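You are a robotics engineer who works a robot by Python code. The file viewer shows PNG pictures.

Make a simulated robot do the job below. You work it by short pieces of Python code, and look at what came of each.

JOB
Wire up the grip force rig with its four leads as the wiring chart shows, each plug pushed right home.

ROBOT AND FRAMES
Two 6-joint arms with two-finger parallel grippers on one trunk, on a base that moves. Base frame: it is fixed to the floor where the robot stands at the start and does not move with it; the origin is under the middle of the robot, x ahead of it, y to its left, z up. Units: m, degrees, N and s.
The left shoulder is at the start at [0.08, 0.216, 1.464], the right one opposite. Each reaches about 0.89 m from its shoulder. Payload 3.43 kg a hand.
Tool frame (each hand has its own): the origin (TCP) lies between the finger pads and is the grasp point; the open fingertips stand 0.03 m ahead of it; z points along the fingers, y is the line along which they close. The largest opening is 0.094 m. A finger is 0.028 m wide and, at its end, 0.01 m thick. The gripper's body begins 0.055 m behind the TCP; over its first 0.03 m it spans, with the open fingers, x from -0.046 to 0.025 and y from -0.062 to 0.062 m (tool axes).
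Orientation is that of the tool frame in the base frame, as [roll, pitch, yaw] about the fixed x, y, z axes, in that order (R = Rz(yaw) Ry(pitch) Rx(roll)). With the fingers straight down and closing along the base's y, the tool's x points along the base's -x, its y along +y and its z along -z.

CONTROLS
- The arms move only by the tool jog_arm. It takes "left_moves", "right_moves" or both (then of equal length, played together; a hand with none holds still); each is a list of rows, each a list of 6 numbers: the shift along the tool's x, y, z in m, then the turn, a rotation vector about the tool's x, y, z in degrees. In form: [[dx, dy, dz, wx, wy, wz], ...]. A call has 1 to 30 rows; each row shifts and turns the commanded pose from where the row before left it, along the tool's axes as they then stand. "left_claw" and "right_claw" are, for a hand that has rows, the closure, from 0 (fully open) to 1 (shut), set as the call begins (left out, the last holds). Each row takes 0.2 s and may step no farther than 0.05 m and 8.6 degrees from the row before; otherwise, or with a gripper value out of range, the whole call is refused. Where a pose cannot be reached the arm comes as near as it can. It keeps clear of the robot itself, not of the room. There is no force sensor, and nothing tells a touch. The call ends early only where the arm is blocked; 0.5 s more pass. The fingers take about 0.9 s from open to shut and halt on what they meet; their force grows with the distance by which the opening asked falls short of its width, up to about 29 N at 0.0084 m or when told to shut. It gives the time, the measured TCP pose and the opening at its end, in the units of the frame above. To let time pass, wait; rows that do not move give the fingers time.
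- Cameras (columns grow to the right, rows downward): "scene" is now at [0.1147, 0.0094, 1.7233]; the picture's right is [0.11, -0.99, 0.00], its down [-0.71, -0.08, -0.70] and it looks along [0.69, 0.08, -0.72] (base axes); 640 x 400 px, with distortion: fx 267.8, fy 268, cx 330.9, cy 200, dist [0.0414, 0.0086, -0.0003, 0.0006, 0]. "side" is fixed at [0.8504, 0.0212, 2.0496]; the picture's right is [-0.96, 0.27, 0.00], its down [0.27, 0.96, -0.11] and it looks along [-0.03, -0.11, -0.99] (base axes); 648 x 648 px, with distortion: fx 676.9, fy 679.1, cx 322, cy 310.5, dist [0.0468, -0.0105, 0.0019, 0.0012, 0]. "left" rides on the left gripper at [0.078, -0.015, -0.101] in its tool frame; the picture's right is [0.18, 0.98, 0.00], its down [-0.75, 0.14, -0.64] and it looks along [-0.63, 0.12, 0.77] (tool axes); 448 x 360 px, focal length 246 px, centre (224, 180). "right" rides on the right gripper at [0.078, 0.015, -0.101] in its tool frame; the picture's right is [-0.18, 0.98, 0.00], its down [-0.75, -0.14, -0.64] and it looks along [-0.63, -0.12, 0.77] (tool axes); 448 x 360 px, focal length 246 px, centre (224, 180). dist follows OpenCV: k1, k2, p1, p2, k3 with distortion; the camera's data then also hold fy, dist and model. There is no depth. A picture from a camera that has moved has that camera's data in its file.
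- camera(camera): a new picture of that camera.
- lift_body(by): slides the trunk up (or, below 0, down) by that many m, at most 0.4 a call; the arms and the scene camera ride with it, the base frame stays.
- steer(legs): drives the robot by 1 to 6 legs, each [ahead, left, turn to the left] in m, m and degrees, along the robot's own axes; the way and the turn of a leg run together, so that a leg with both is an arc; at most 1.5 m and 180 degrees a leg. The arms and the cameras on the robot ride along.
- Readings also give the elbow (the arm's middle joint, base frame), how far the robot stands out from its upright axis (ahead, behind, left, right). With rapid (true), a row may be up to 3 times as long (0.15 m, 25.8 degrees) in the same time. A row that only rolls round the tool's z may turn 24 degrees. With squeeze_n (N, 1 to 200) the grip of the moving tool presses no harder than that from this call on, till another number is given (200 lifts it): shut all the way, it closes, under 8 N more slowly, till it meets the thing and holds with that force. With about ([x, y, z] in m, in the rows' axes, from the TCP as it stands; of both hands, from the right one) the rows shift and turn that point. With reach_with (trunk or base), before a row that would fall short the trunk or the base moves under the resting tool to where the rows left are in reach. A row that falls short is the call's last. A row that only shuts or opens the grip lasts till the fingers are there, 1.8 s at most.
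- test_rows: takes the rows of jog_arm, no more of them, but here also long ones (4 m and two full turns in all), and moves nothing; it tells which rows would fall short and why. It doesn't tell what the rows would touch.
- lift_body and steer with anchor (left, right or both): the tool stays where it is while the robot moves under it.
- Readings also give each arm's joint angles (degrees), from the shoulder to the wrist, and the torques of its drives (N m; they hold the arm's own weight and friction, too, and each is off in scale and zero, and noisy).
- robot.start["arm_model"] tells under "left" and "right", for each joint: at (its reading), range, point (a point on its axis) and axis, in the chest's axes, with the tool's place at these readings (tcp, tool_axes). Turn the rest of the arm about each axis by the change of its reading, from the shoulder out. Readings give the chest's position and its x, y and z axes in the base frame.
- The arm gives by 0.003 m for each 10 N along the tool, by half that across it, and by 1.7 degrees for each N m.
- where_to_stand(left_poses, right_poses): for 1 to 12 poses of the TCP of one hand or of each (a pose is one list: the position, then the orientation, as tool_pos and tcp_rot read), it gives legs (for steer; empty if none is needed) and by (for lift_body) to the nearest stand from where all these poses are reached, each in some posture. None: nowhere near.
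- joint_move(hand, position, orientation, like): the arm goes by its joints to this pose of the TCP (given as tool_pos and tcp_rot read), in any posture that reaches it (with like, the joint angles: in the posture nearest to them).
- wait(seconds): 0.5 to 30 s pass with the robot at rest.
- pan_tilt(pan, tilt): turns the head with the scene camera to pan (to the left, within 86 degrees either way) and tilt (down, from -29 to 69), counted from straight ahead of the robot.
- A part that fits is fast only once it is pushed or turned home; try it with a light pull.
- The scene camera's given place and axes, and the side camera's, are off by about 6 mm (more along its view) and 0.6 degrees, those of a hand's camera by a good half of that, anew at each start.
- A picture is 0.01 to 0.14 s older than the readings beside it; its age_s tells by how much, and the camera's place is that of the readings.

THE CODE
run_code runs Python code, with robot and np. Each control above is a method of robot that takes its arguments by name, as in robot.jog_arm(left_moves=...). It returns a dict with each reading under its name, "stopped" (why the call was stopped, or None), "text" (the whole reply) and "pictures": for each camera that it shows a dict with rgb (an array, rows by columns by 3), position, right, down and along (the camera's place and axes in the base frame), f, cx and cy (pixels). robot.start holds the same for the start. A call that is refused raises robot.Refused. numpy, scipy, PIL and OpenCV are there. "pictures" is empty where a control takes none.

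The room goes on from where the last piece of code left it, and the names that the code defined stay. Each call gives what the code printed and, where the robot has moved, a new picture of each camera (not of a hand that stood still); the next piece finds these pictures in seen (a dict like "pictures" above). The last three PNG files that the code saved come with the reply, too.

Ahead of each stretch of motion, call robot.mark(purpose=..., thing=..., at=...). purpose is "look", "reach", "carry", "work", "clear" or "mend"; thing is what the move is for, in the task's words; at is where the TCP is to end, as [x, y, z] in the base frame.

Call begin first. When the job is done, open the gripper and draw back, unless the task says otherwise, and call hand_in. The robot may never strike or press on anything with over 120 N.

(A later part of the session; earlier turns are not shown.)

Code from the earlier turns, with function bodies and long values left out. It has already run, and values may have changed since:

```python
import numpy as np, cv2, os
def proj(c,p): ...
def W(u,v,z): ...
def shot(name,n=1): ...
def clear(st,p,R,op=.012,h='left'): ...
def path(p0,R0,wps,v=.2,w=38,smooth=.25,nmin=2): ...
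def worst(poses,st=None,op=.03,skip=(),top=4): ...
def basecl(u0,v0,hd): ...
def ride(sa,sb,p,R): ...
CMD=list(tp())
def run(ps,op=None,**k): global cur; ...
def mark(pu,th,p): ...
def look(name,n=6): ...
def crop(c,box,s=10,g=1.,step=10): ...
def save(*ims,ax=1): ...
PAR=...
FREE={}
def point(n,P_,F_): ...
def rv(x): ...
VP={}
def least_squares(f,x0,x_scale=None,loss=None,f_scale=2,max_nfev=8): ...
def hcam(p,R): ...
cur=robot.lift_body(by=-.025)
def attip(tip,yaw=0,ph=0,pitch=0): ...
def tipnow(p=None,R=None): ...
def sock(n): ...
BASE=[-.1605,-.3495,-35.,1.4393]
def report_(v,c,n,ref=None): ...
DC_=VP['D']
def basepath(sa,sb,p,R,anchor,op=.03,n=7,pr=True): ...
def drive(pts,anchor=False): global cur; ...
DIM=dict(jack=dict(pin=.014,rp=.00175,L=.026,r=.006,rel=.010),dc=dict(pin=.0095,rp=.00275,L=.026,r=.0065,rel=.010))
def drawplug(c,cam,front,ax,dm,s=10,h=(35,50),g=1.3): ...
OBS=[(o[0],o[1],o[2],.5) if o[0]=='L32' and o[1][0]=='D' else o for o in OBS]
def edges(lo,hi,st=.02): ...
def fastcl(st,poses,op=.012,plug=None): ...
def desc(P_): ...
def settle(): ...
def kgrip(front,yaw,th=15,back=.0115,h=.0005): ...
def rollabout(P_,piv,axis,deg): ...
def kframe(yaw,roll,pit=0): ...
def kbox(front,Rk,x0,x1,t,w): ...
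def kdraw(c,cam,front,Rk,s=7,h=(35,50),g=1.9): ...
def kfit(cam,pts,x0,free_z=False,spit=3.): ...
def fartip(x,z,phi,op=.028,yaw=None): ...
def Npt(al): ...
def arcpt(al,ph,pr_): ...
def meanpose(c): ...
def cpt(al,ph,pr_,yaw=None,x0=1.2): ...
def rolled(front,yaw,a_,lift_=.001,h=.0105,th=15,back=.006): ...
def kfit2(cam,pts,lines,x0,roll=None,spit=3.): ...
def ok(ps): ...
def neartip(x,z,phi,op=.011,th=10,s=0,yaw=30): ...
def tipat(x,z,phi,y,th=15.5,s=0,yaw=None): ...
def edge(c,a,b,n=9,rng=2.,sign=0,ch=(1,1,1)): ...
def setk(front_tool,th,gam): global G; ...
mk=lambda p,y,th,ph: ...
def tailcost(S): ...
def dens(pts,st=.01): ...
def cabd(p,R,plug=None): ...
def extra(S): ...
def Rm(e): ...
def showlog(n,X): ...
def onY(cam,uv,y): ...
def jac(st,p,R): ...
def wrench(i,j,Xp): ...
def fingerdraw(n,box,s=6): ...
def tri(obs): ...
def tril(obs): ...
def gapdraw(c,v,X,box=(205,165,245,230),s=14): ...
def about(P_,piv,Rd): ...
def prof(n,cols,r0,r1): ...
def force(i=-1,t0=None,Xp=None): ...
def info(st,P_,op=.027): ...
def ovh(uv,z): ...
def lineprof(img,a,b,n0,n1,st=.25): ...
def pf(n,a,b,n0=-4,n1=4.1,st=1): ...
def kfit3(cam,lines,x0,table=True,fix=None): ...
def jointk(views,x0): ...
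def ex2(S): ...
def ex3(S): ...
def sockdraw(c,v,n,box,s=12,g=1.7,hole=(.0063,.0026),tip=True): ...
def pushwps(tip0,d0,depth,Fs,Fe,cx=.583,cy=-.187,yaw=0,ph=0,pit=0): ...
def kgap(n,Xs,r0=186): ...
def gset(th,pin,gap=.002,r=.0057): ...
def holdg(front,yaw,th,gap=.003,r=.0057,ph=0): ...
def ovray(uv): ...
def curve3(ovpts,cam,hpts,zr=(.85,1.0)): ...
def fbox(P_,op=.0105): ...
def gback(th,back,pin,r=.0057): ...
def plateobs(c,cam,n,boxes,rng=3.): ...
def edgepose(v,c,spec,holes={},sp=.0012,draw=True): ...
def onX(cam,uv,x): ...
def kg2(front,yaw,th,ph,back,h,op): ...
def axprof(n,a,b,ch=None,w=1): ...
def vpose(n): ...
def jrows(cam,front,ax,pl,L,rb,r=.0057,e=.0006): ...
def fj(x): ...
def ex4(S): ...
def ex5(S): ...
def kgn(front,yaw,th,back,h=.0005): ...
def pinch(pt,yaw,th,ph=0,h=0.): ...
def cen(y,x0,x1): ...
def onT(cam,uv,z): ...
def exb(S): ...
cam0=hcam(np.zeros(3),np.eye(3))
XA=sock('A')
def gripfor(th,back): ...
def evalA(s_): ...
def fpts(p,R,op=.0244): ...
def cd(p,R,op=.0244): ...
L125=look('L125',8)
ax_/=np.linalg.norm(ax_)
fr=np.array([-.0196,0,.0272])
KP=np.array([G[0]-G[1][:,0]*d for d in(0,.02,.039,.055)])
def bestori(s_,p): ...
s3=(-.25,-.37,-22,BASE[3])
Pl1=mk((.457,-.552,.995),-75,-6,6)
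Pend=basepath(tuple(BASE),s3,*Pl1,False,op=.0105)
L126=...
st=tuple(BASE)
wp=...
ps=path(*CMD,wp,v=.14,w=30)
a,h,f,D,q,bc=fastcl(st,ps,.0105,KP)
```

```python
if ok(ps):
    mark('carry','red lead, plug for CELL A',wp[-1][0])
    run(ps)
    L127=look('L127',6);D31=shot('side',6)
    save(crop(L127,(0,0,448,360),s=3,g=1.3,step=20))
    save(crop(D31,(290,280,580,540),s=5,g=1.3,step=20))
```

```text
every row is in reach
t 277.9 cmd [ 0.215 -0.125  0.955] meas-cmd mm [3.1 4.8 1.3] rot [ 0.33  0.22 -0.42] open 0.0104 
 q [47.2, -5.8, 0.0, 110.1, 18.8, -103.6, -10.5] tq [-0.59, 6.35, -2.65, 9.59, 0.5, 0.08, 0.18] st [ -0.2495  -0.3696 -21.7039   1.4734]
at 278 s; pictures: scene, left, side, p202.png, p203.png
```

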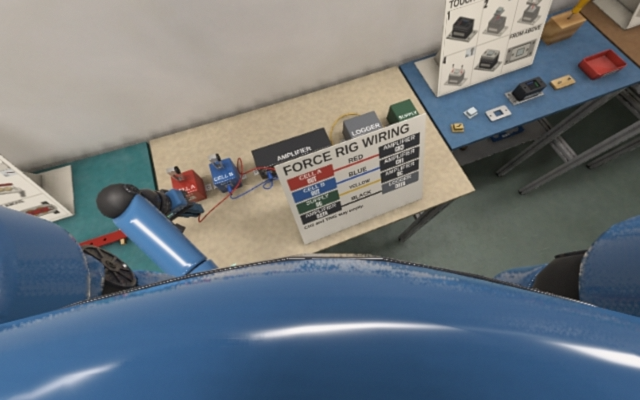

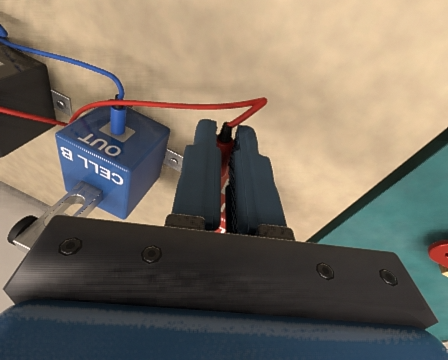

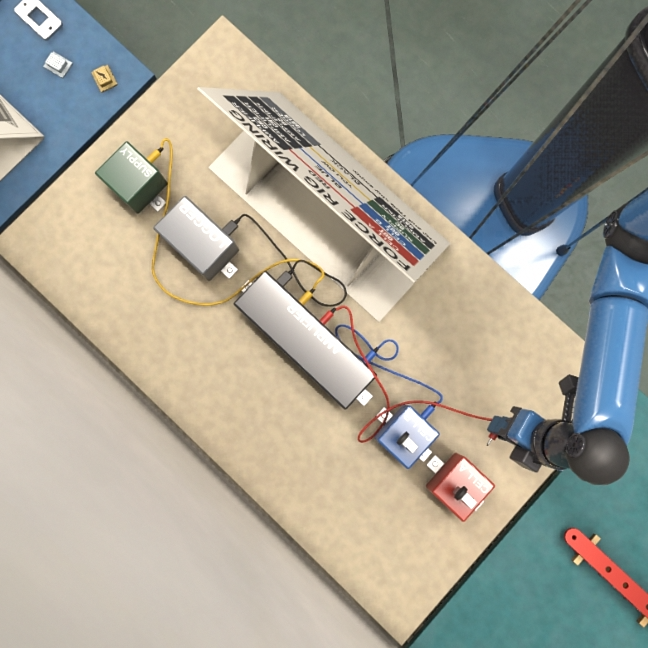

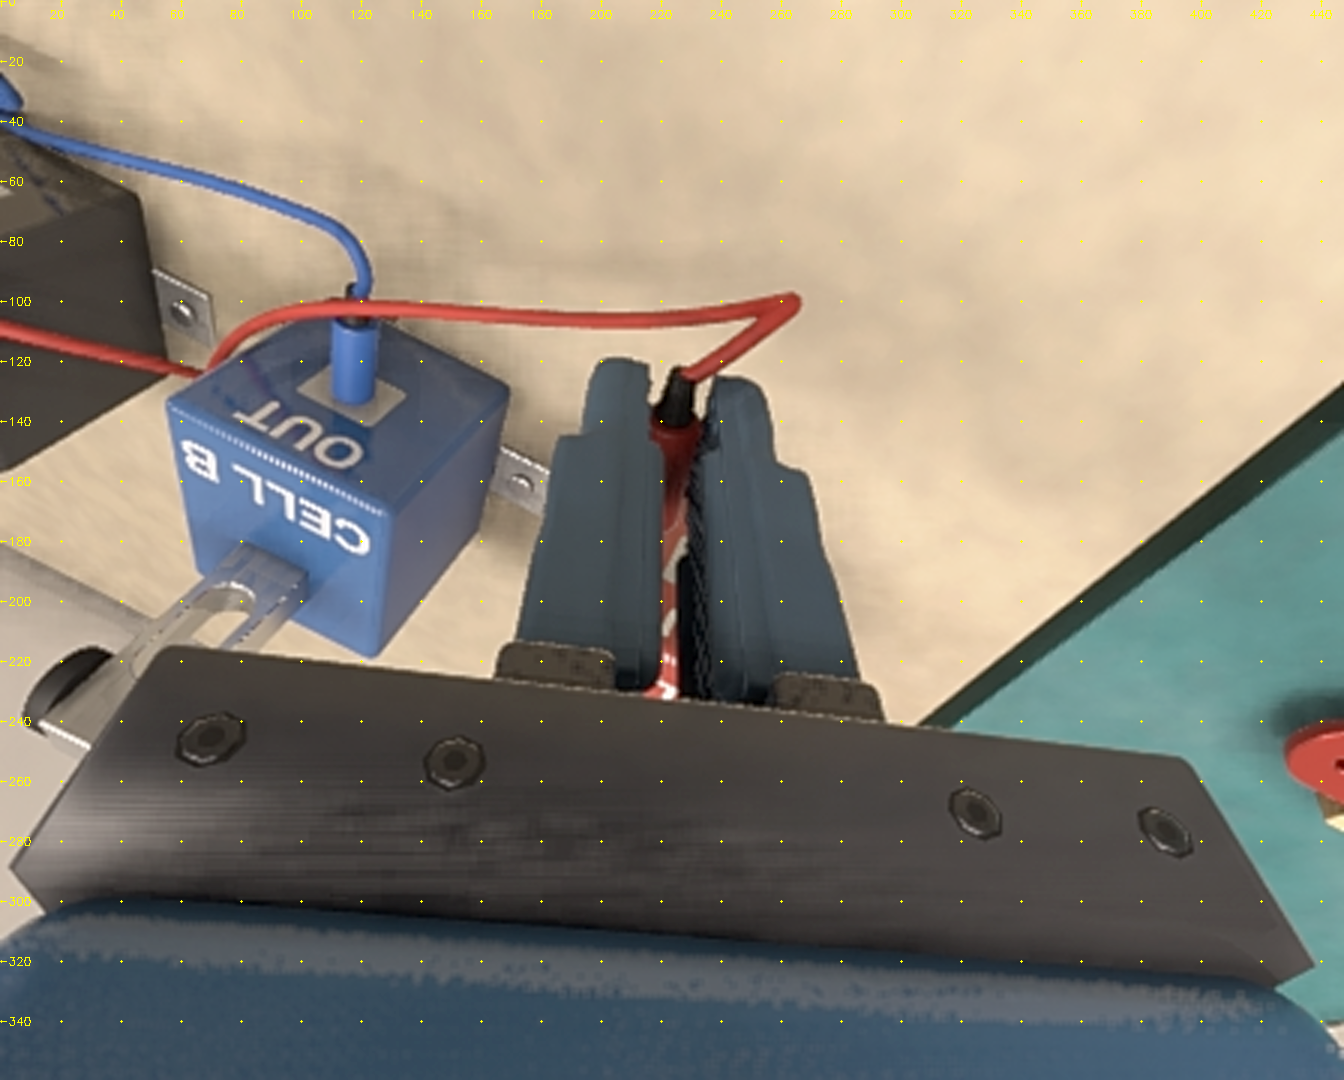

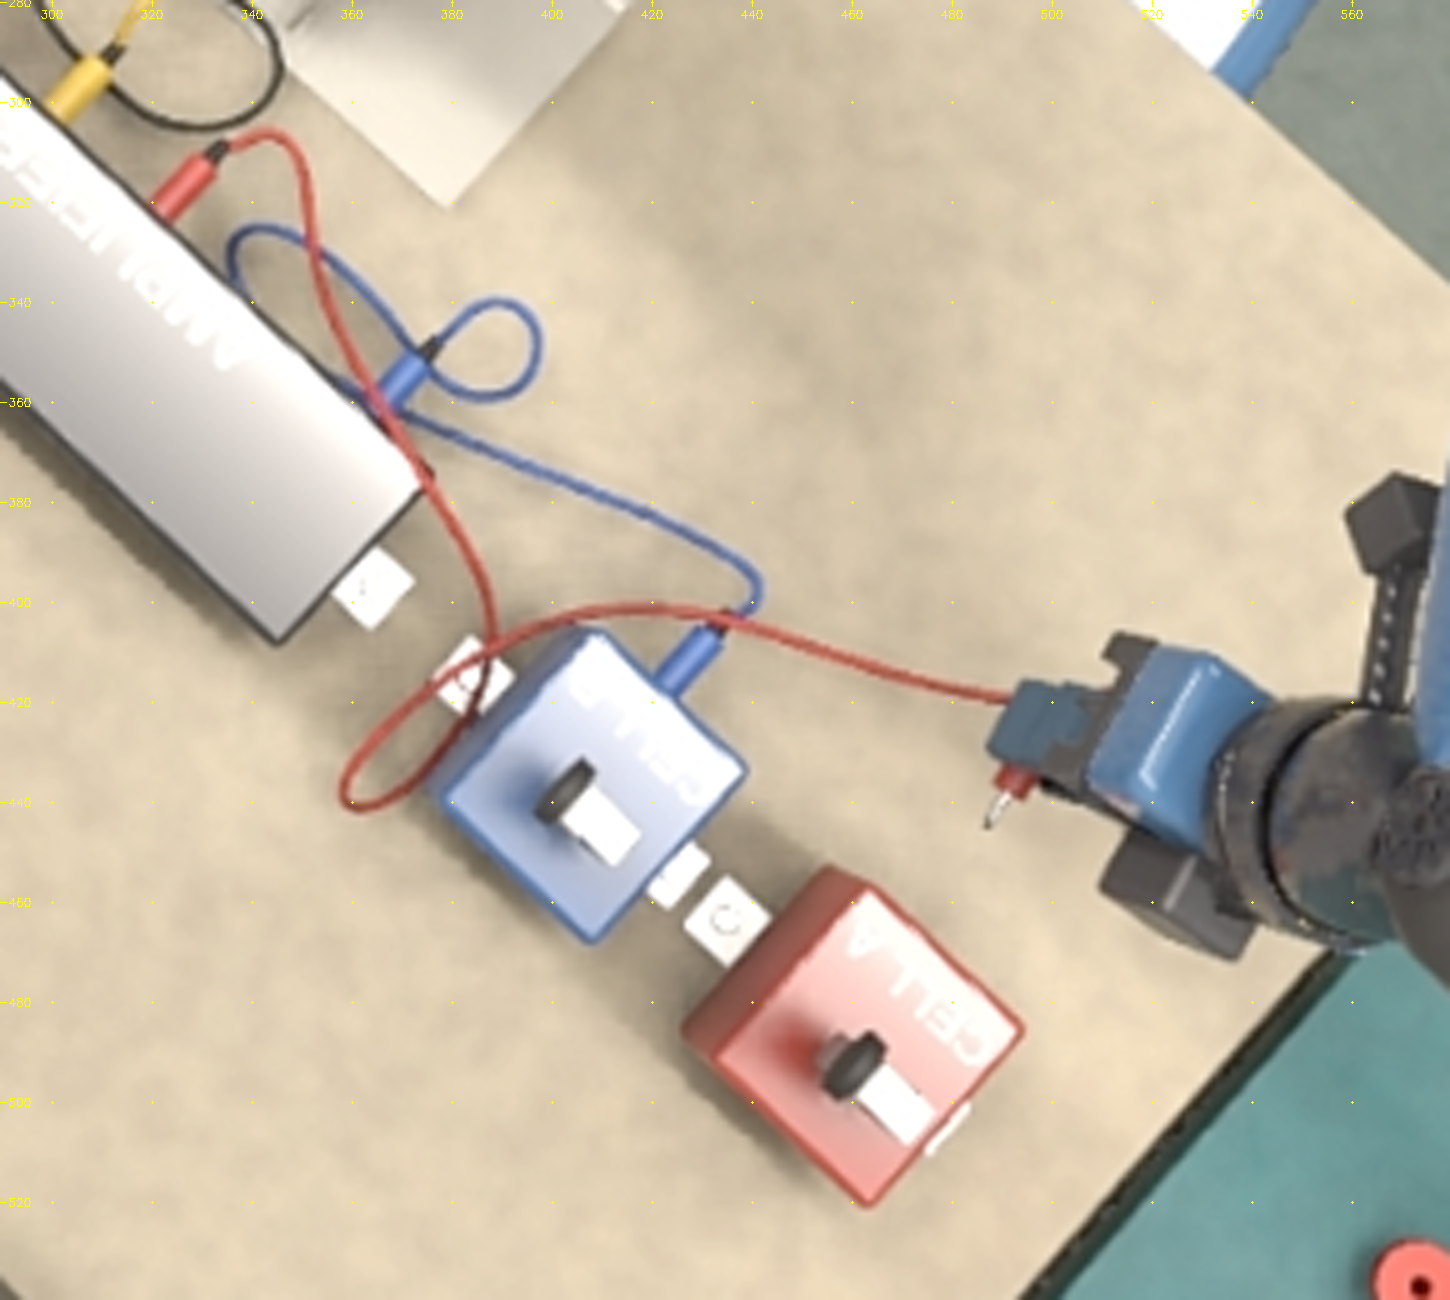

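```python
print({k:np.round(v,4).tolist() for k,v in FREE.items()})
print(sorted(set((o[0],o[1]) for o in OBS if o[1].startswith('A'))))
edgepose('L127',L127,{'B':[(96,118,109,140),(108,134,138,146),(126,120,138,140)]},sp=.003,draw=False)
cam=hcam(*VP['L127']);im=crop(L127,(40,80,200,230),8,1.4,10)
for n in('B',):
    Q=[sock(n)+np.array([0,x*PAR['pw']/2,y*PAR['ph']/2]) for x,y in((1,1),(1,-1),(-1,-1),(-1,1))];cv2.polylines(im,[np.round((proj(cam,np.array(Q))-[40,80]+.5)*8).astype(np.int32)],True,(0,255,255),1)
save(im)
print('VP-cmd',(VP['L127'][0]-CMD[0])*1000,'mean-cmd',(meanpose(L127)[0]-CMD[0])*1000)
print('tip in overhead',proj(DC_,W(*tipnow(*VP['L127']))),proj(DC_,W(*(VP['L127'][0]+VP['L127'][1]@fr))))
save(crop(D31,(470,410,520,460),s=18,g=1.2,step=5))
```

```text
{'tAl': [-0.0559], 'tAr': [-0.1497], 'tBr': [-0.2699], 'tMl': [-0.3161], 'tLl': [-0.6462], 'tSl': [-0.8264], 'CTL': [-0.3884], 'CTR': [-0.8108], 'TFR': [-0.9921], 'TFL': [0.0055], 'cb': [0.2197, -0.3895], 'gus': [0.2092, -0.4739], 'CBR': [0.0252, -0.8082], 'TBR': [0.5877, -0.9908], 'y1': [0.5108, -0.8526], 'y2': [0.471, -0.8445], 'y1tail': [0.5148, -0.8285], 'y2tail': [0.4753, -0.8215], 'b1tip': [0.5199, -0.4382], 'b1tail': [0.5301, -0.4863], 'b2tip': [0.4818, -0.4461], 'b2tail': [0.4919, -0.4944], 'r1tip': [0.4479, -0.6585], 'r1tail': [0.4498, -0.6092], 'r2tip': [0.4085, -0.6576], 'r2tail': [0.4106, -0.6078], 'b1fr': [0.5227, -0.4519], 'b1re': [0.528, -0.4767], 'cbR': [0.2196, -0.8095, 0.8519]}
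[('L1', 'A'), ('L1', 'A.BL'), ('L1', 'A.BR'), ('L1', 'A.TL'), ('L1', 'A.TR'), ('L10', 'A.BL'), ('L10', 'A.BR'), ('L10', 'A.TL'), ('L10', 'A.TR'), ('L11', 'A.BL'), ('L11', 'A.BR'), ('L11', 'A.TL'), ('L11', 'A.TR'), ('L12', 'A.BL'), ('L12', 'A.BR'), ('L12', 'A.TL'), ('L12', 'A.TR'), ('L13', 'A.BL'), ('L13', 'A.BR'), ('L13', 'A.TL'), ('L13', 'A.TR'), ('L14', 'A.BL'), ('L14', 'A.BR'), ('L14', 'A.TL'), ('L14', 'A.TR'), ('L15', 'A.BL'), ('L15', 'A.BR'), ('L15', 'A.TL'), ('L15', 'A.TR'), ('L16', 'A.BL'), ('L16', 'A.BR'), ('L16', 'A.TL'), ('L16', 'A.TR'), ('L3', 'A'), ('L3', 'A.BL'), ('L3', 'A.BR'), ('L3', 'A.TL'), ('L3', 'A.TR')]
L127 n 58 d mm [ 0.68  0.54 -0.05] sd [1.12 0.68 1.  ] deg [ 0.01 -0.    0.02] rms 0.07
VP-cmd [2.8313 4.4508 1.4914] mean-cmd [2.1554 3.9067 1.5372]
tip in overhead [487.4664 445.2492] [491.8978 438.0659]
at 278 s; pictures: p204.png, p205.png
```

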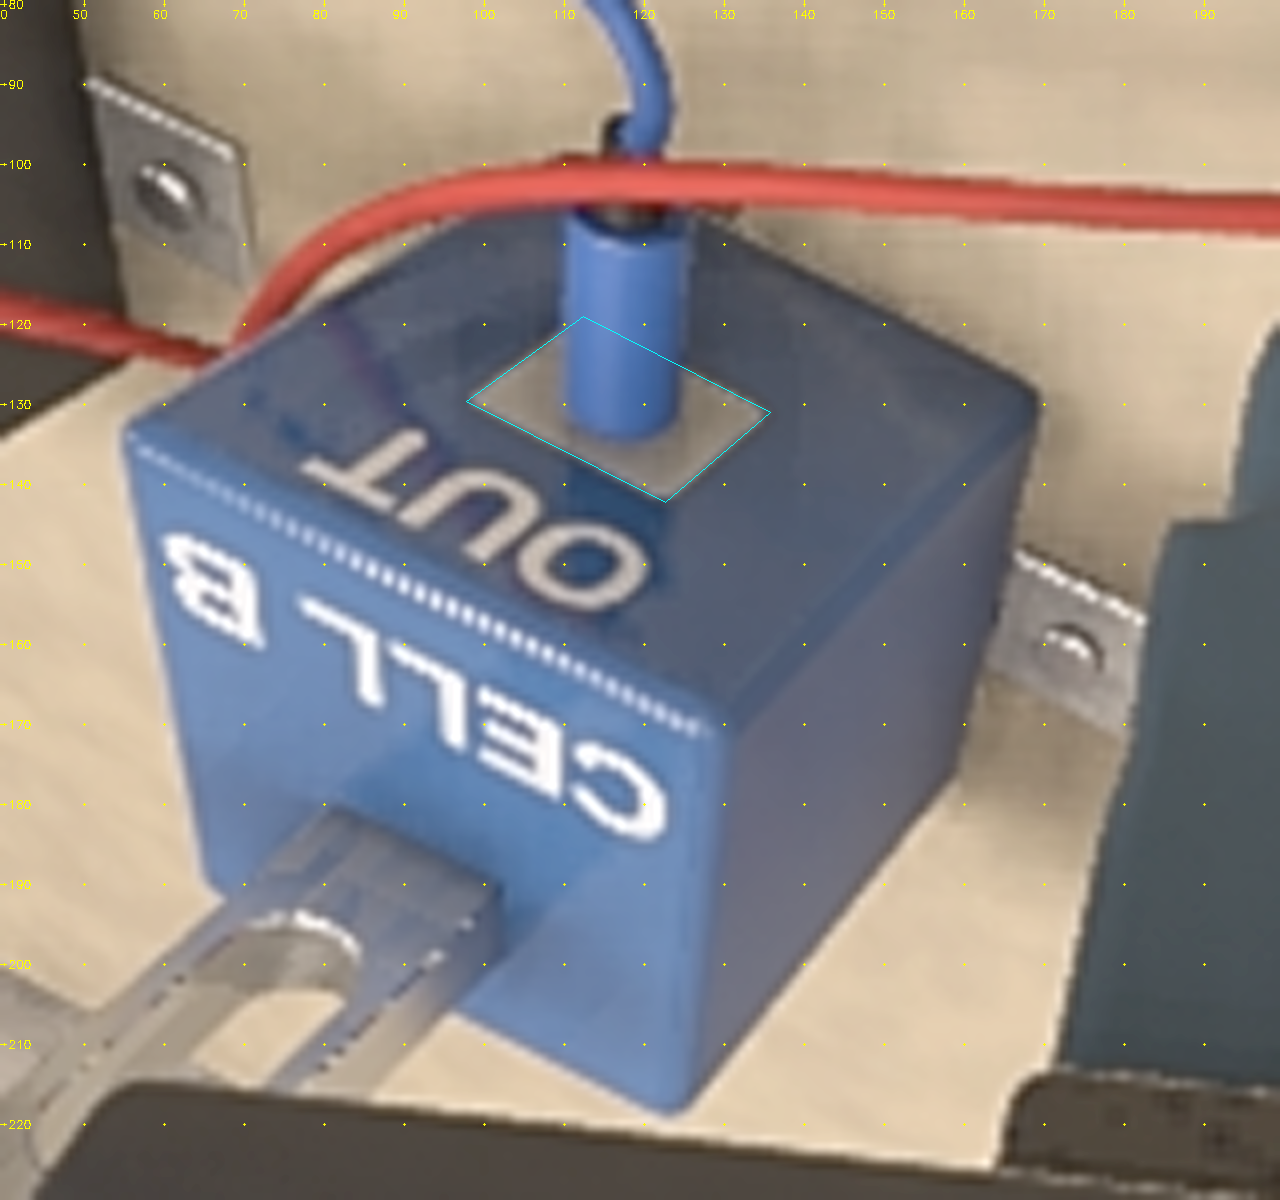

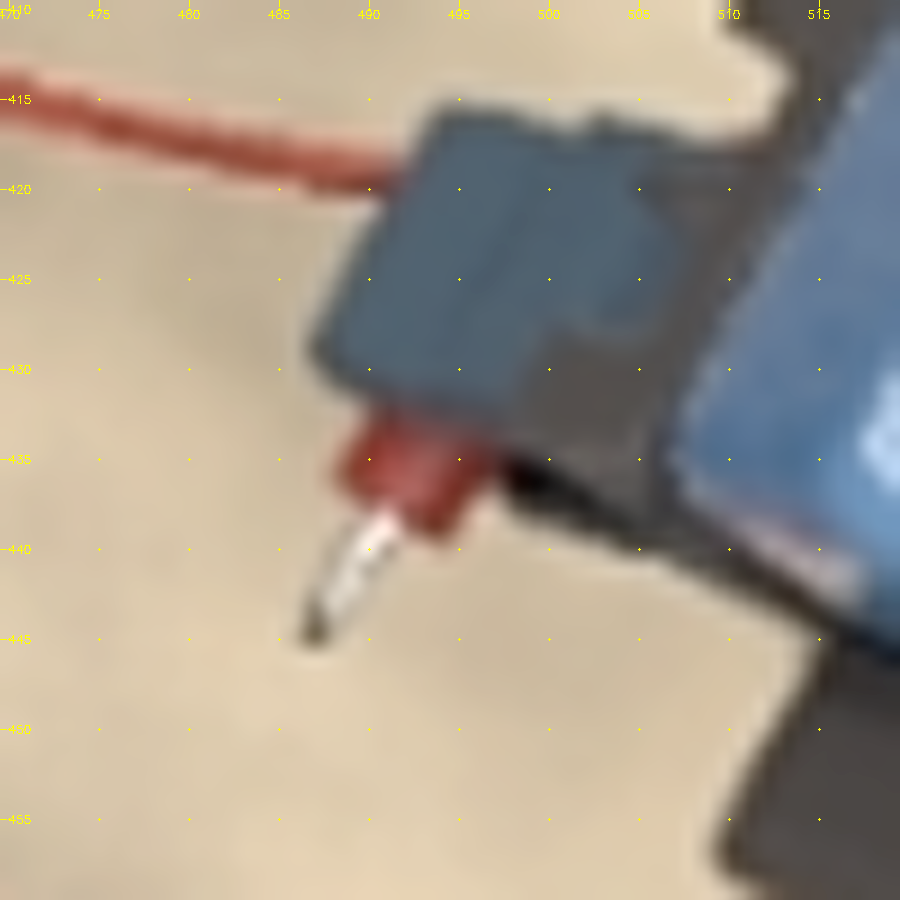

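```python
PHA=26
offA=np.array([.0022,.0042,.0013])
Pe=attip(XA+[-.0062,0,0]-offA,.35,PHA,-.2)
Pm_=attip(XA+[-.022,-.004,.008]-offA,3,PHA-2,0)
ps=path(*CMD,[Pm_,Pe],v=.06,w=18)
worst(ps,op=.0105);a,h,f,D,q,bc=fastcl(st,ps,.0105,KP);print(f.round(4))
if ok(ps):
    mark('carry','red lead, plug for CELL A',Pe[0])
    run(ps)
    L128=look('L128',8);D32=shot('side',6)
    print((tipnow(*meanpose(L128))-XA)*1000)
    save(crop(L128,(0,40,360,260),s=5,g=1.4,step=10))
    save(crop(D32,(400,380,530,510),s=9,g=1.3,step=10))
```

```text
n 8 Dmax 0.534 qmin [  47.   -6.   90.   19. -103.  -26.] qmax [  52.    3.  110.   25. -101.  -11.]
   [('finger', 'table', 0.0254, 7), ('finger', 'box', 0.0269, 7), ('block', 'bar', 0.0324, 7), ('block', 'box', 0.0372, 7)]
[0.0389 0.0359 0.0321 0.0282 0.0232 0.0162 0.0098 0.0079]
every row is in reach
t 280.4 cmd [ 0.2476 -0.096   0.9116] meas-cmd mm [0.4 3.9 1.4] rot [ 0.29  0.09 -0.37] open 0.0104 
 q [52.4, 4.0, 0.0, 89.5, 25.1, -101.6, -26.0] tq [-0.98, 8.78, -2.59, 10.24, 0.79, -0.15, 0.21] st [ -0.2494  -0.3694 -21.7039   1.4734]
[-8.0319 -1.5172 -0.1756]
at 280 s; pictures: scene, left, side, p206.png, p207.png
```

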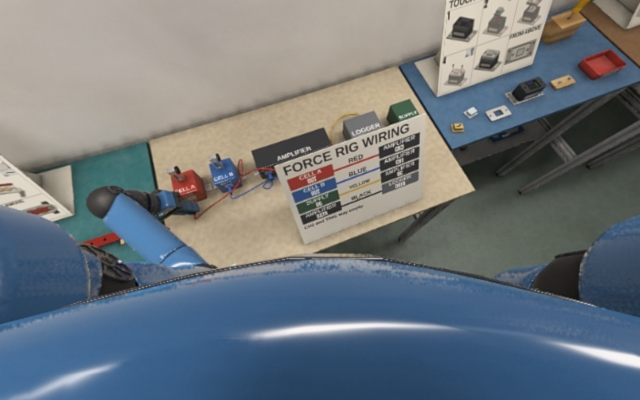

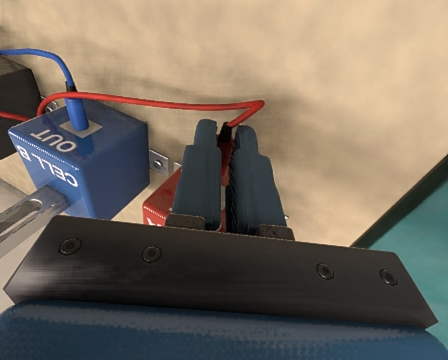

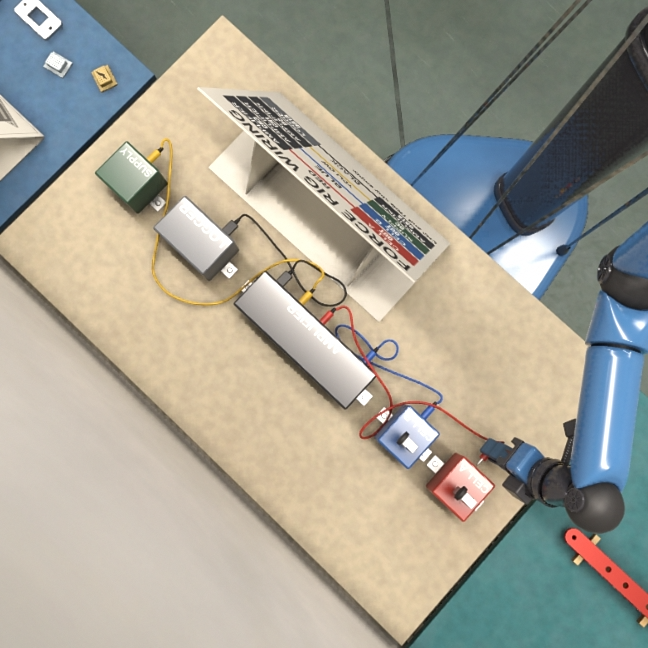

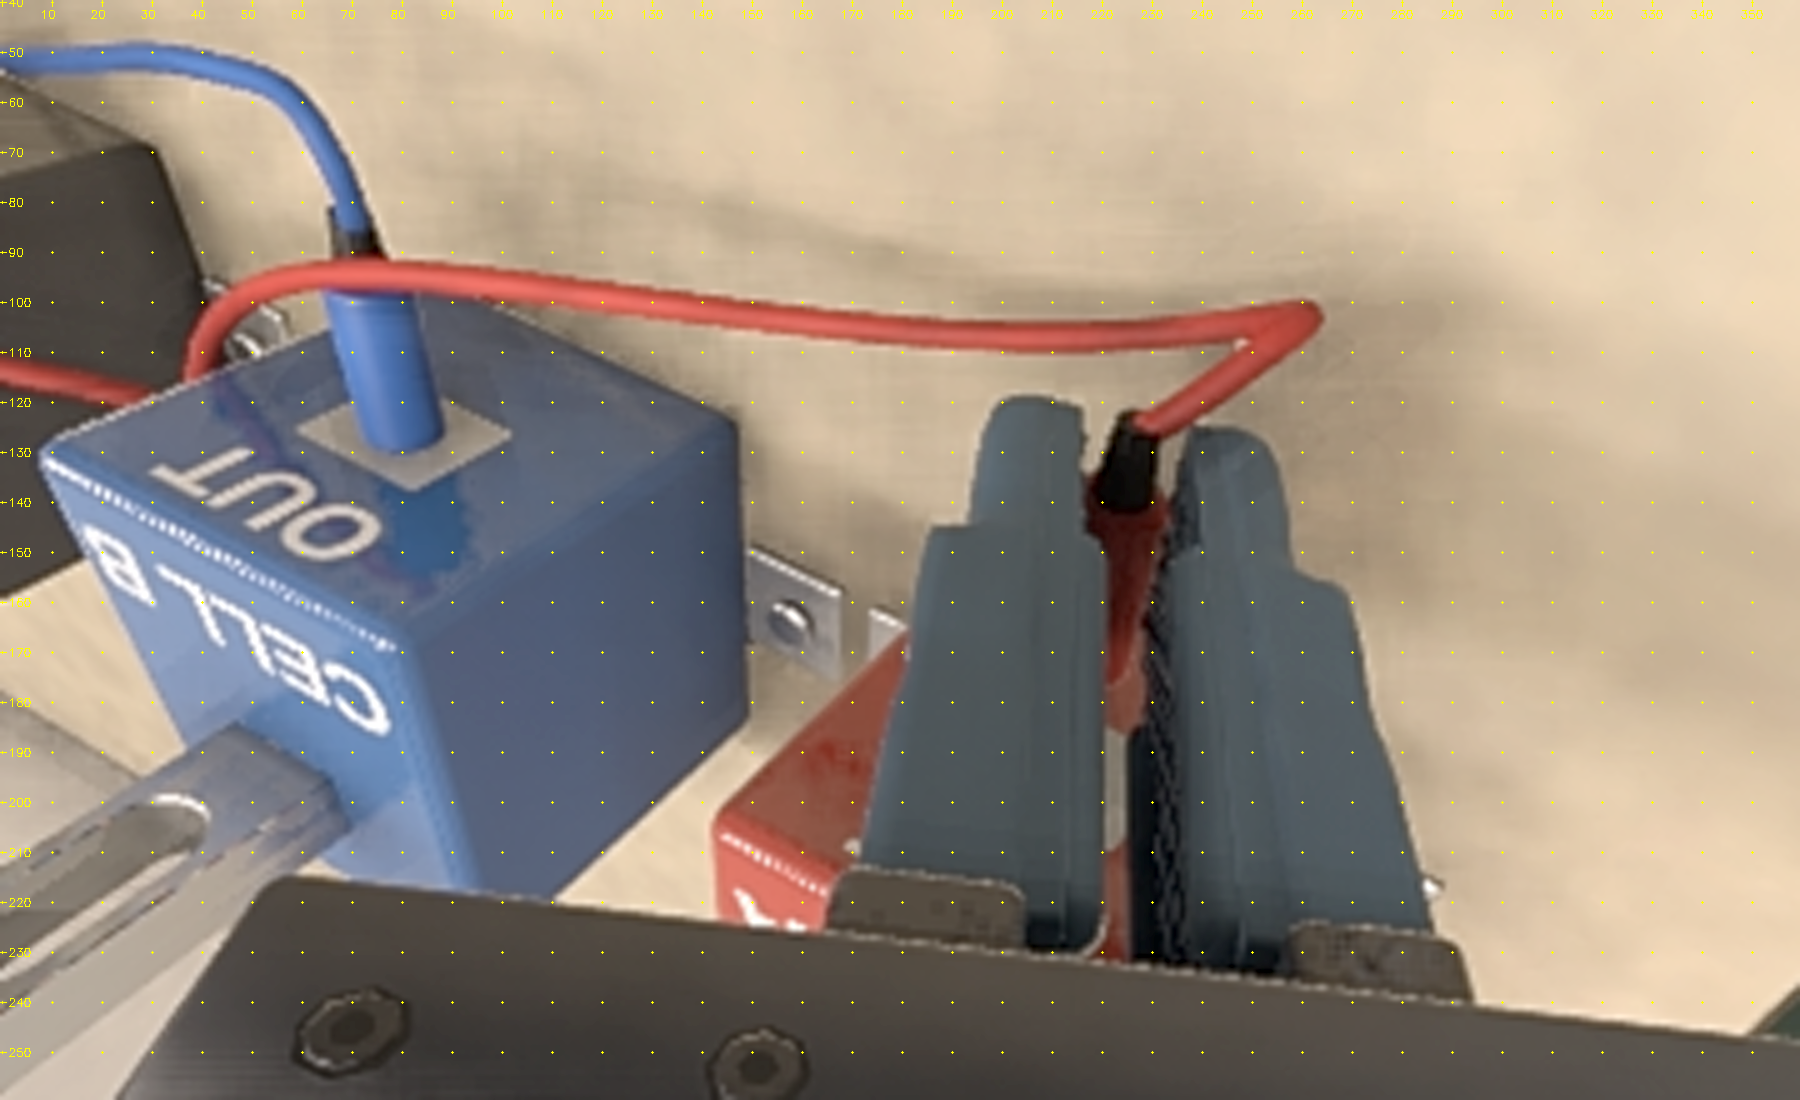

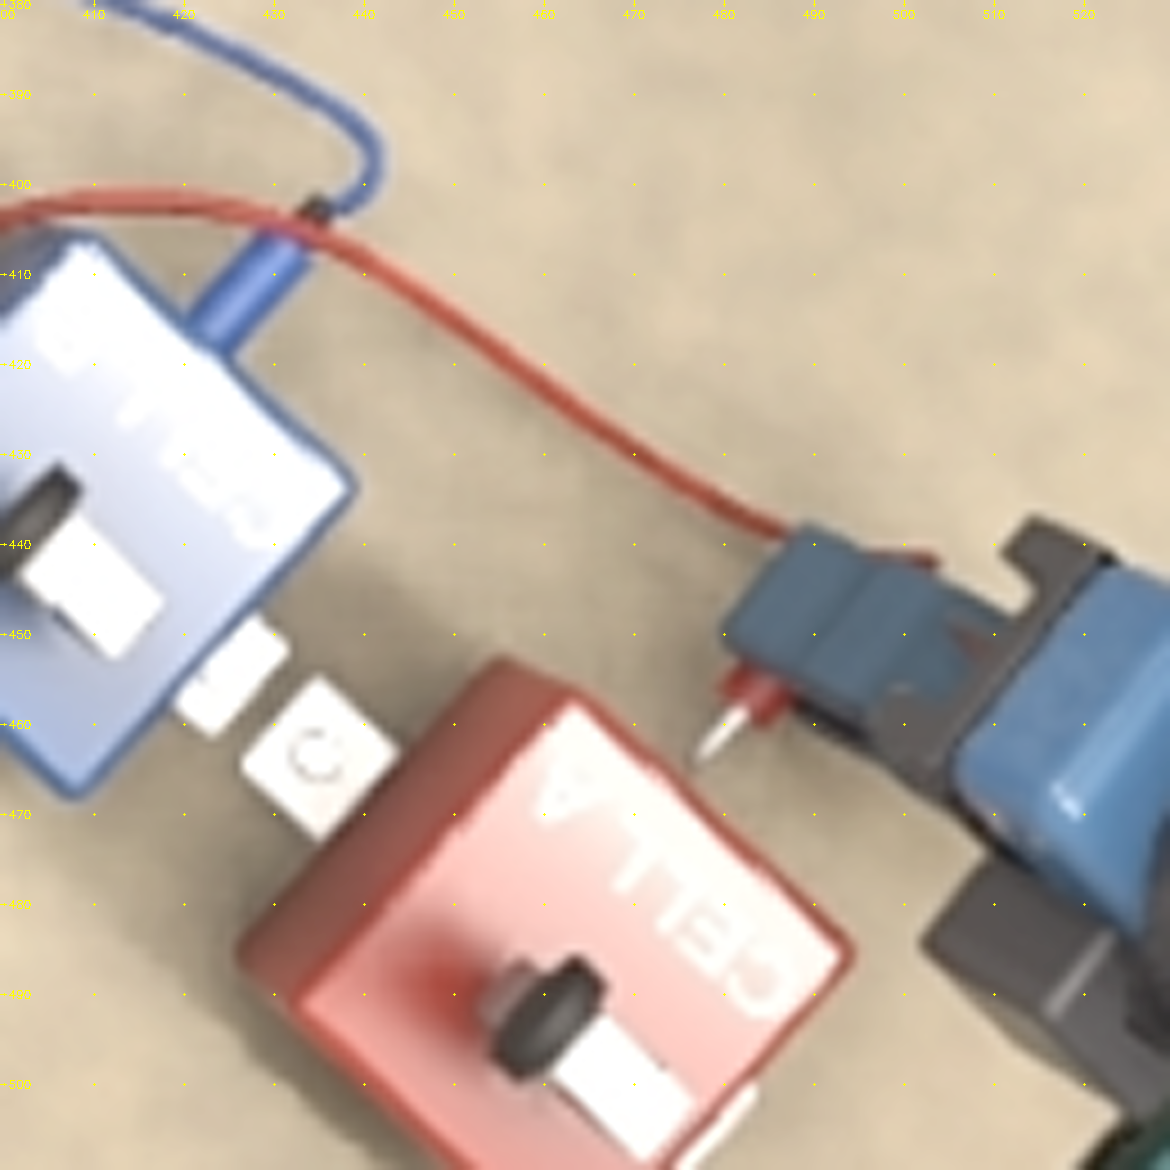

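```python
def coledge(c,x,y0,y1,sg):
    g=c['rgb'][y0:y1+1,x].astype(float)[:,1];d=np.clip(sg*np.diff(g),0,None);k=d.argmax();s=slice(max(k-2,0),k+3);return y0+.5+(d[s]*np.arange(len(d))[s]).sum()/d[s].sum()
def fitA(v,c,boxes,sliver,sp=.0015):
    p0,R0=meanpose(c);P_=(p0,R0)
    Cn={k:XA+np.array([0,x*PAR['pw']/2,y*PAR['ph']/2]) for k,(x,y) in dict(TL=(1,1),BL=(1,-1),BR=(-1,-1),TR=(-1,1)).items()}
    for rng in(4,2.5,2):
        obs=plateobs(c,hcam(*P_),'B',boxes,rng);nb=len(obs);obs+=[(Cn[a],Cn[b],np.array(q)) for a,b,q in sliver]
        sg=np.r_[[.8]*nb,[.25]*len(sliver)]
        def f(x):
            cam=hcam(p0+x[:3],rv(x[3:])@R0)
            A_=proj(cam,np.array([o[0] for o in obs]));B_=proj(cam,np.array([o[1] for o in obs]));Q=np.array([o[2] for o in obs]);t=(B_-A_)/np.linalg.norm(B_-A_,axis=1)[:,None]
            return np.r_[(t[:,0]*(Q-A_)[:,1]-t[:,1]*(Q-A_)[:,0])/sg,x[:3]/sp,x[3:]/np.radians(.2)]
        o=least_squares(f,np.zeros(6),loss='soft_l1',x_scale=[1e-3]*3+[3e-3]*3);P_=(p0+o.x[:3],rv(o.x[3:])@R0)
    VP[v]=P_;C=np.linalg.inv(o.jac.T@o.jac);r=f(o.x)[:len(obs)]*sg
    print(v,'n',nb,'d mm',(o.x[:3]*1e3).round(2),'sd',(np.sqrt(np.diag(C))[:3]*1e3).round(2),'deg',np.degrees(o.x[3:]).round(2),'rms B %.2f'%r[:nb].std(),'sliver',r[nb:].round(2));report_(v,c,'A')
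print(L128['rgb'][178:215,221:226,1].T)
sl=[('BL','BR',(x,coledge(L128,x,181,191,1))) for x in(222,223)]+[('BL','TL',(x,coledge(L128,x,203,214,-1))) for x in(222,223)];print(sl)
bx=[(55,115,71,135),(68,128,104,142),(90,116,106,132)]
fitA('L128',L128,bx,[]);fitA('L128',L128,bx,sl)
cam=hcam(*VP['L128']);im=crop(L128,(50,105,250,225),9,1.4,10)
for n in('A','B'):
    Q=[sock(n)+np.array([0,x*PAR['pw']/2,y*PAR['ph']/2]) for x,y in((1,1),(1,-1),(-1,-1),(-1,1))];cv2.polylines(im,[np.round((proj(cam,np.array(Q))-[50,105]+.5)*9).astype(np.int32)],True,(0,255,255),1)
for n in('tAr',):
    q=proj(cam,point(n,PAR,FREE));cv2.drawMarker(im,tuple(np.round((q-[50,105]+.5)*9).astype(int)),(0,255,0),cv2.MARKER_CROSS,15)
save(im)
save(drawplug(L125,cam0,fr,ax_,DIM['jack']),drawplug(L128,cam0,fr,ax_,DIM['jack'],g=1.7))
print('overhead tip',proj(DC_,W(*tipnow(*VP['L128']))),'socket axis at same u',proj(DC_,W(tipnow(*VP['L128'])[0],XA[1],XA[2])))
```

```text
[[ 43  41  44  43  44  43  46  65  86  87  87  88  89  86  86  85  86  87  85  86  91  91  89  89  93 100 101  98  96  94  95  91  49  41  42  46  49]
 [ 40  39  40  40  41  39  42  53  89  89  88  89  88  89  88  90  88  90  88  88  86  85  85  94  95  96  93  92  91  91  93  88  43  36  41  45  44]
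 [ 44  46  44  43  41  38  40  43  68  89  90  89  87  89  90  91  88  90  89  88  87  87  87  97  99  97  94  93  94  91  84  50  33  36  40  46  49]
 [ 46  47  47  46  45  45  46  46  55  90  95  87  85  84  86  87  88  94  95  94  94  94  94  96 106 106 104 102  97  77  53  41  40  40  42  45  51]
 [ 46  46  46  44  44  46  48  50  47  46  36  32  32  32  32  33  33  36  35  35  36  36  36  35  39  39  39  38  37  29  21  22  23  23  23  25  31]]
[('BL', 'BR', (222, np.float64(185.16))), ('BL', 'BR', (223, np.float64(185.80769230769232))), ('BL', 'TL', (222, np.float64(209.53508771929825))), ('BL', 'TL', (223, np.float64(208.5655737704918)))]
L128 n 66 d mm [ 1.4   0.97 -0.15] sd [0.86 0.9  0.73] deg [ 0.01 -0.    0.09] rms B 0.07 sliver []
tip-socket mm [-6.61 -0.49 -0.33]  cmd tip-socket [-8.4 -4.2 -1.3]
L128 n 66 d mm [ 1.73  0.67 -0.24] sd [0.44 0.16 0.43] deg [0.06 0.   0.06] rms B 0.09 sliver [ 0.09 -0.05  0.14 -0.15]
tip-socket mm [-6.29 -0.79 -0.43]  cmd tip-socket [-8.4 -4.2 -1.3]
overhead tip [477.3338 464.965 ] socket axis at same u [477.7496 465.3255]
at 280 s; pictures: p208.png, p209.png
```

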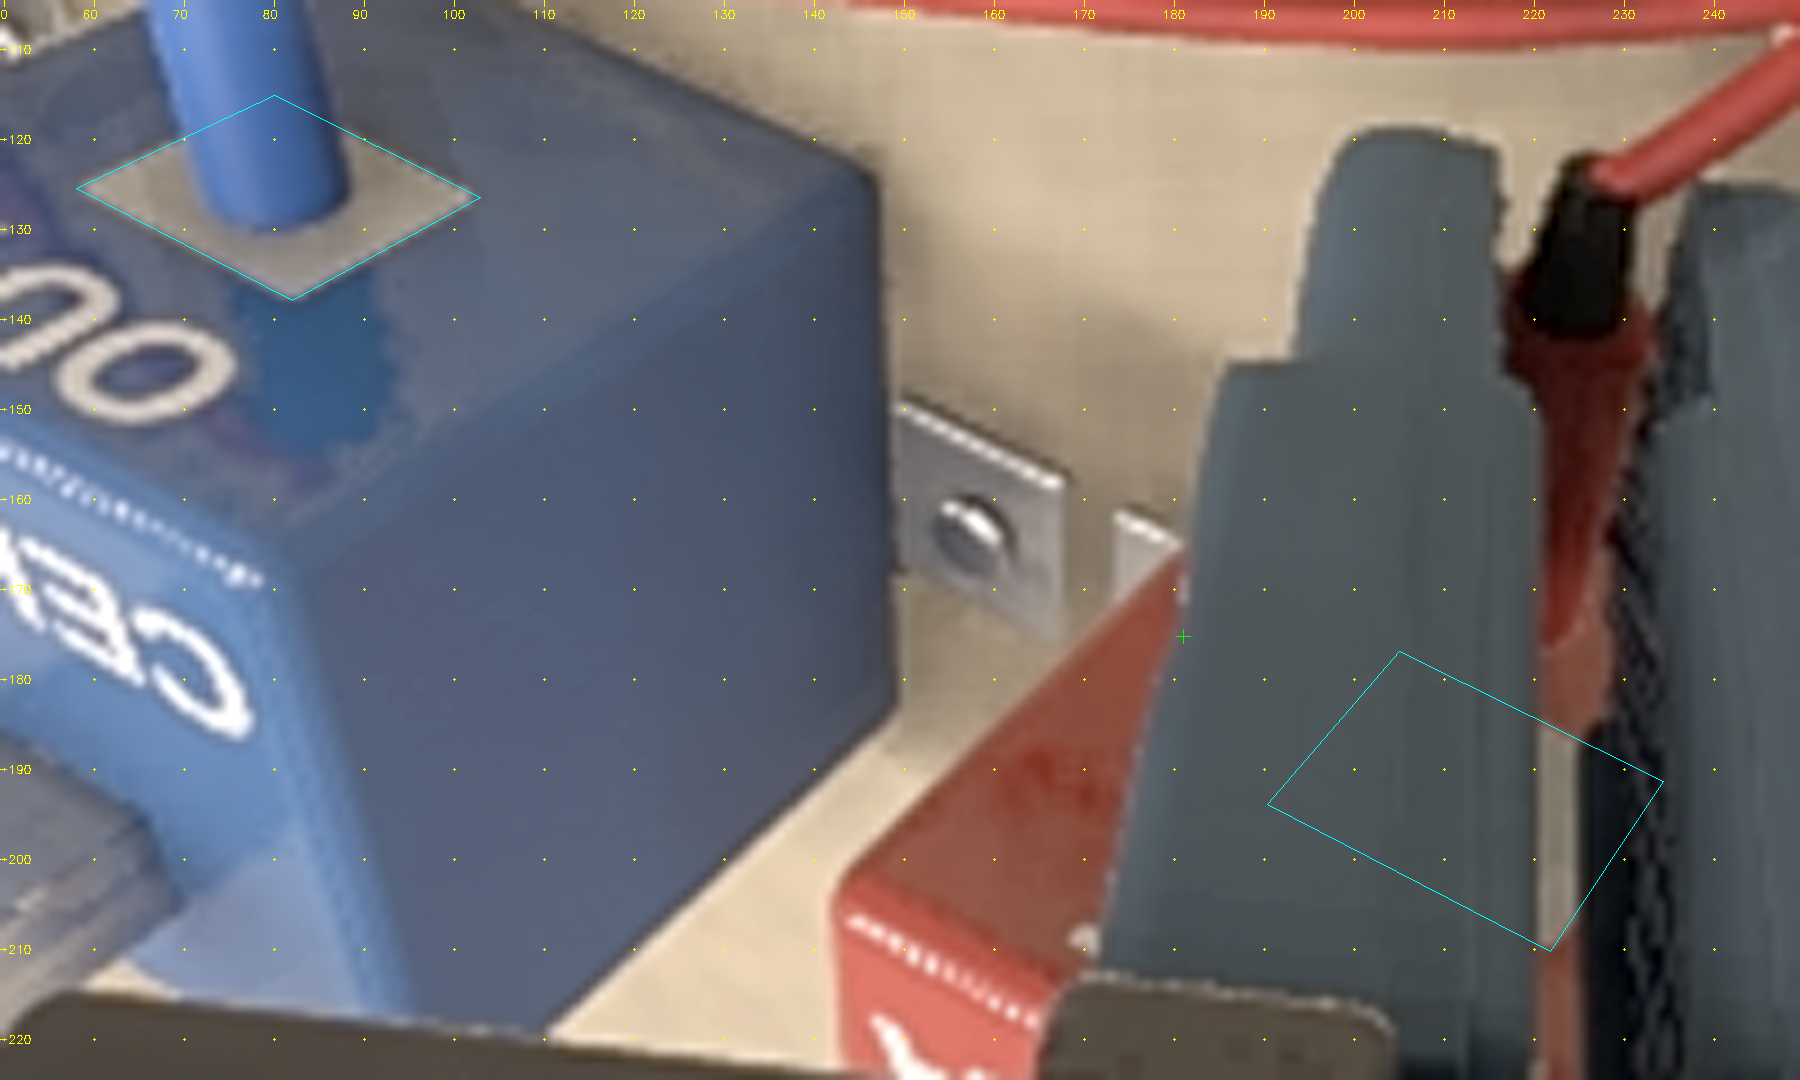

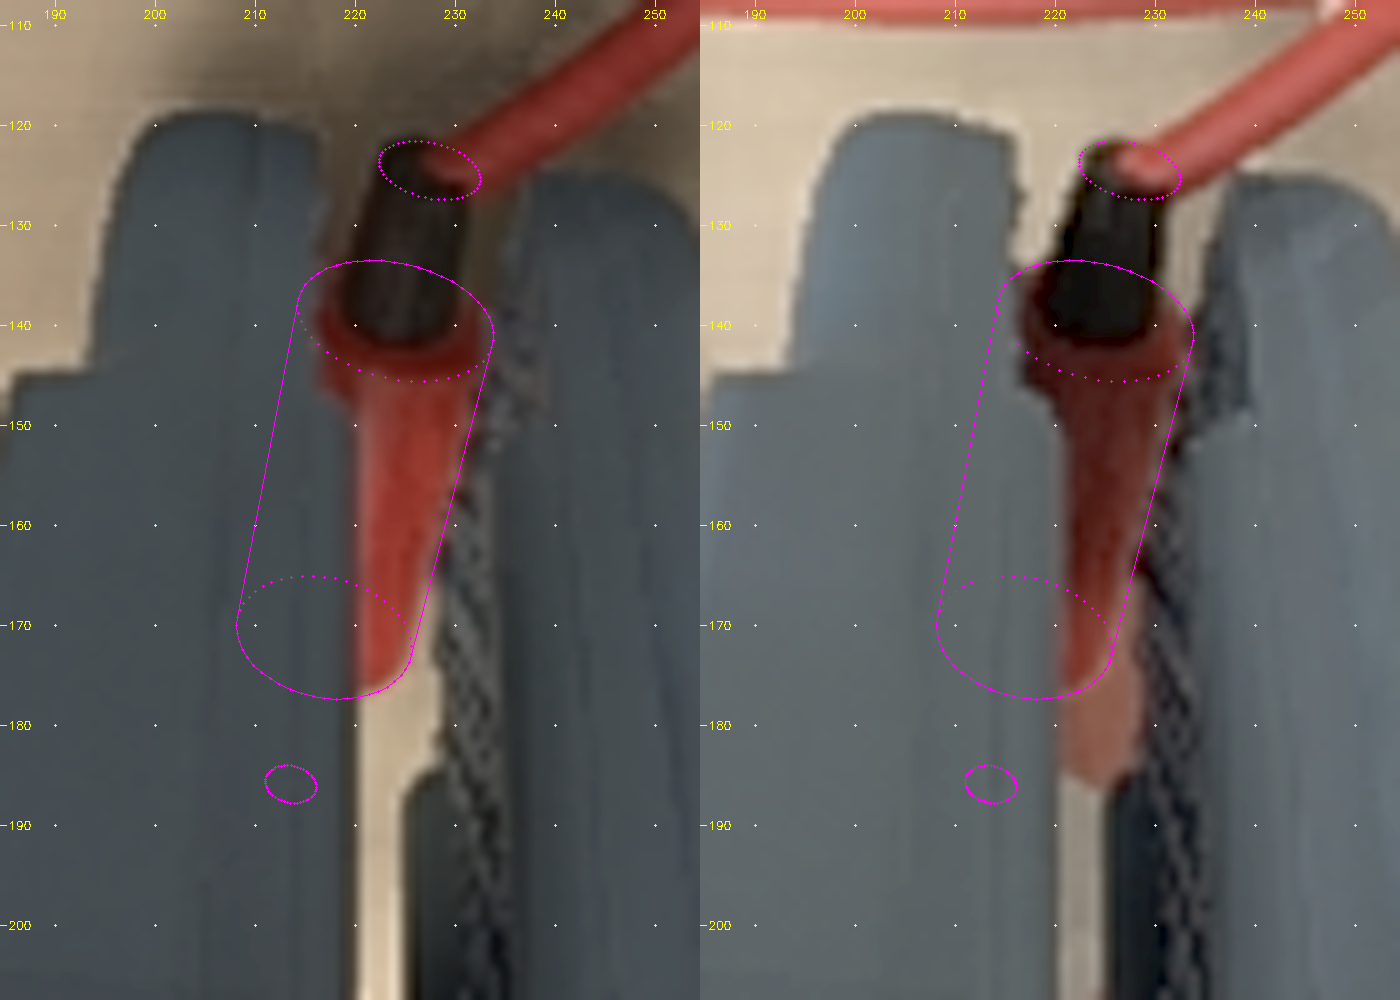

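```python
T0=np.array(cur['left_joint torques']);tip0=tipnow()+[0,.0009,.0005];d0=.0063
wps,at=pushwps(tip0,d0,.0133,7,21,cx=.54,cy=-.02,yaw=.35,ph=PHA,pit=-.3)
wps=[attip(tip0+[.002,0,0],.35,PHA,-.3)]+wps
ps=path(*CMD,wps,v=.014,w=10,smooth=.12)
worst(ps,op=.0105)
if ok(ps):
    mark('work','red lead, plug into CELL A OUT',ps[-1][0])
    run(ps);force(-1,T0,XA)
    L129=look('L129',8);D33=shot('side',6)
    print((tipnow(*meanpose(L129))-XA)*1000)
    save(crop(L129,(0,60,300,240),s=6,g=1.5,step=10))
    save(crop(D33,(440,420,530,510),s=12,g=1.3,step=10))
```

```text
n 12 Dmax 0.550 qmin [  50.    3.   86.   26. -101.  -26.] qmax [ 52.   7.  90.  26. -98. -24.]
   [('finger', 'box', -0.0042, 11), ('block', 'bar', 0.0102, 11), ('body', 'bar', 0.0243, 11), ('finger', 'table', 0.0249, 11)]
every row is in reach
t 283.1 cmd [ 0.2779 -0.0959  0.9113] meas-cmd mm [-9.4  4.8  3.2] rot [ 0.16  1.61 -0.67] open 0.0105 
 q [50.7, 7.5, 0.0, 85.1, 25.2, -100.3, -24.6] tq [-4.73, 16.01, -2.3, 13.24, 3.44, 2.98, 0.22] st [ -0.2554  -0.3683 -21.6691   1.4729]
force N [17.8 -5.5 -0.2] res [ 0.08 -0.32  0.08  0.04  0.01  0.12]
[13.9892 -0.6759  0.1668]
at 283 s; pictures: scene, left, side, p210.png, p211.png
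```

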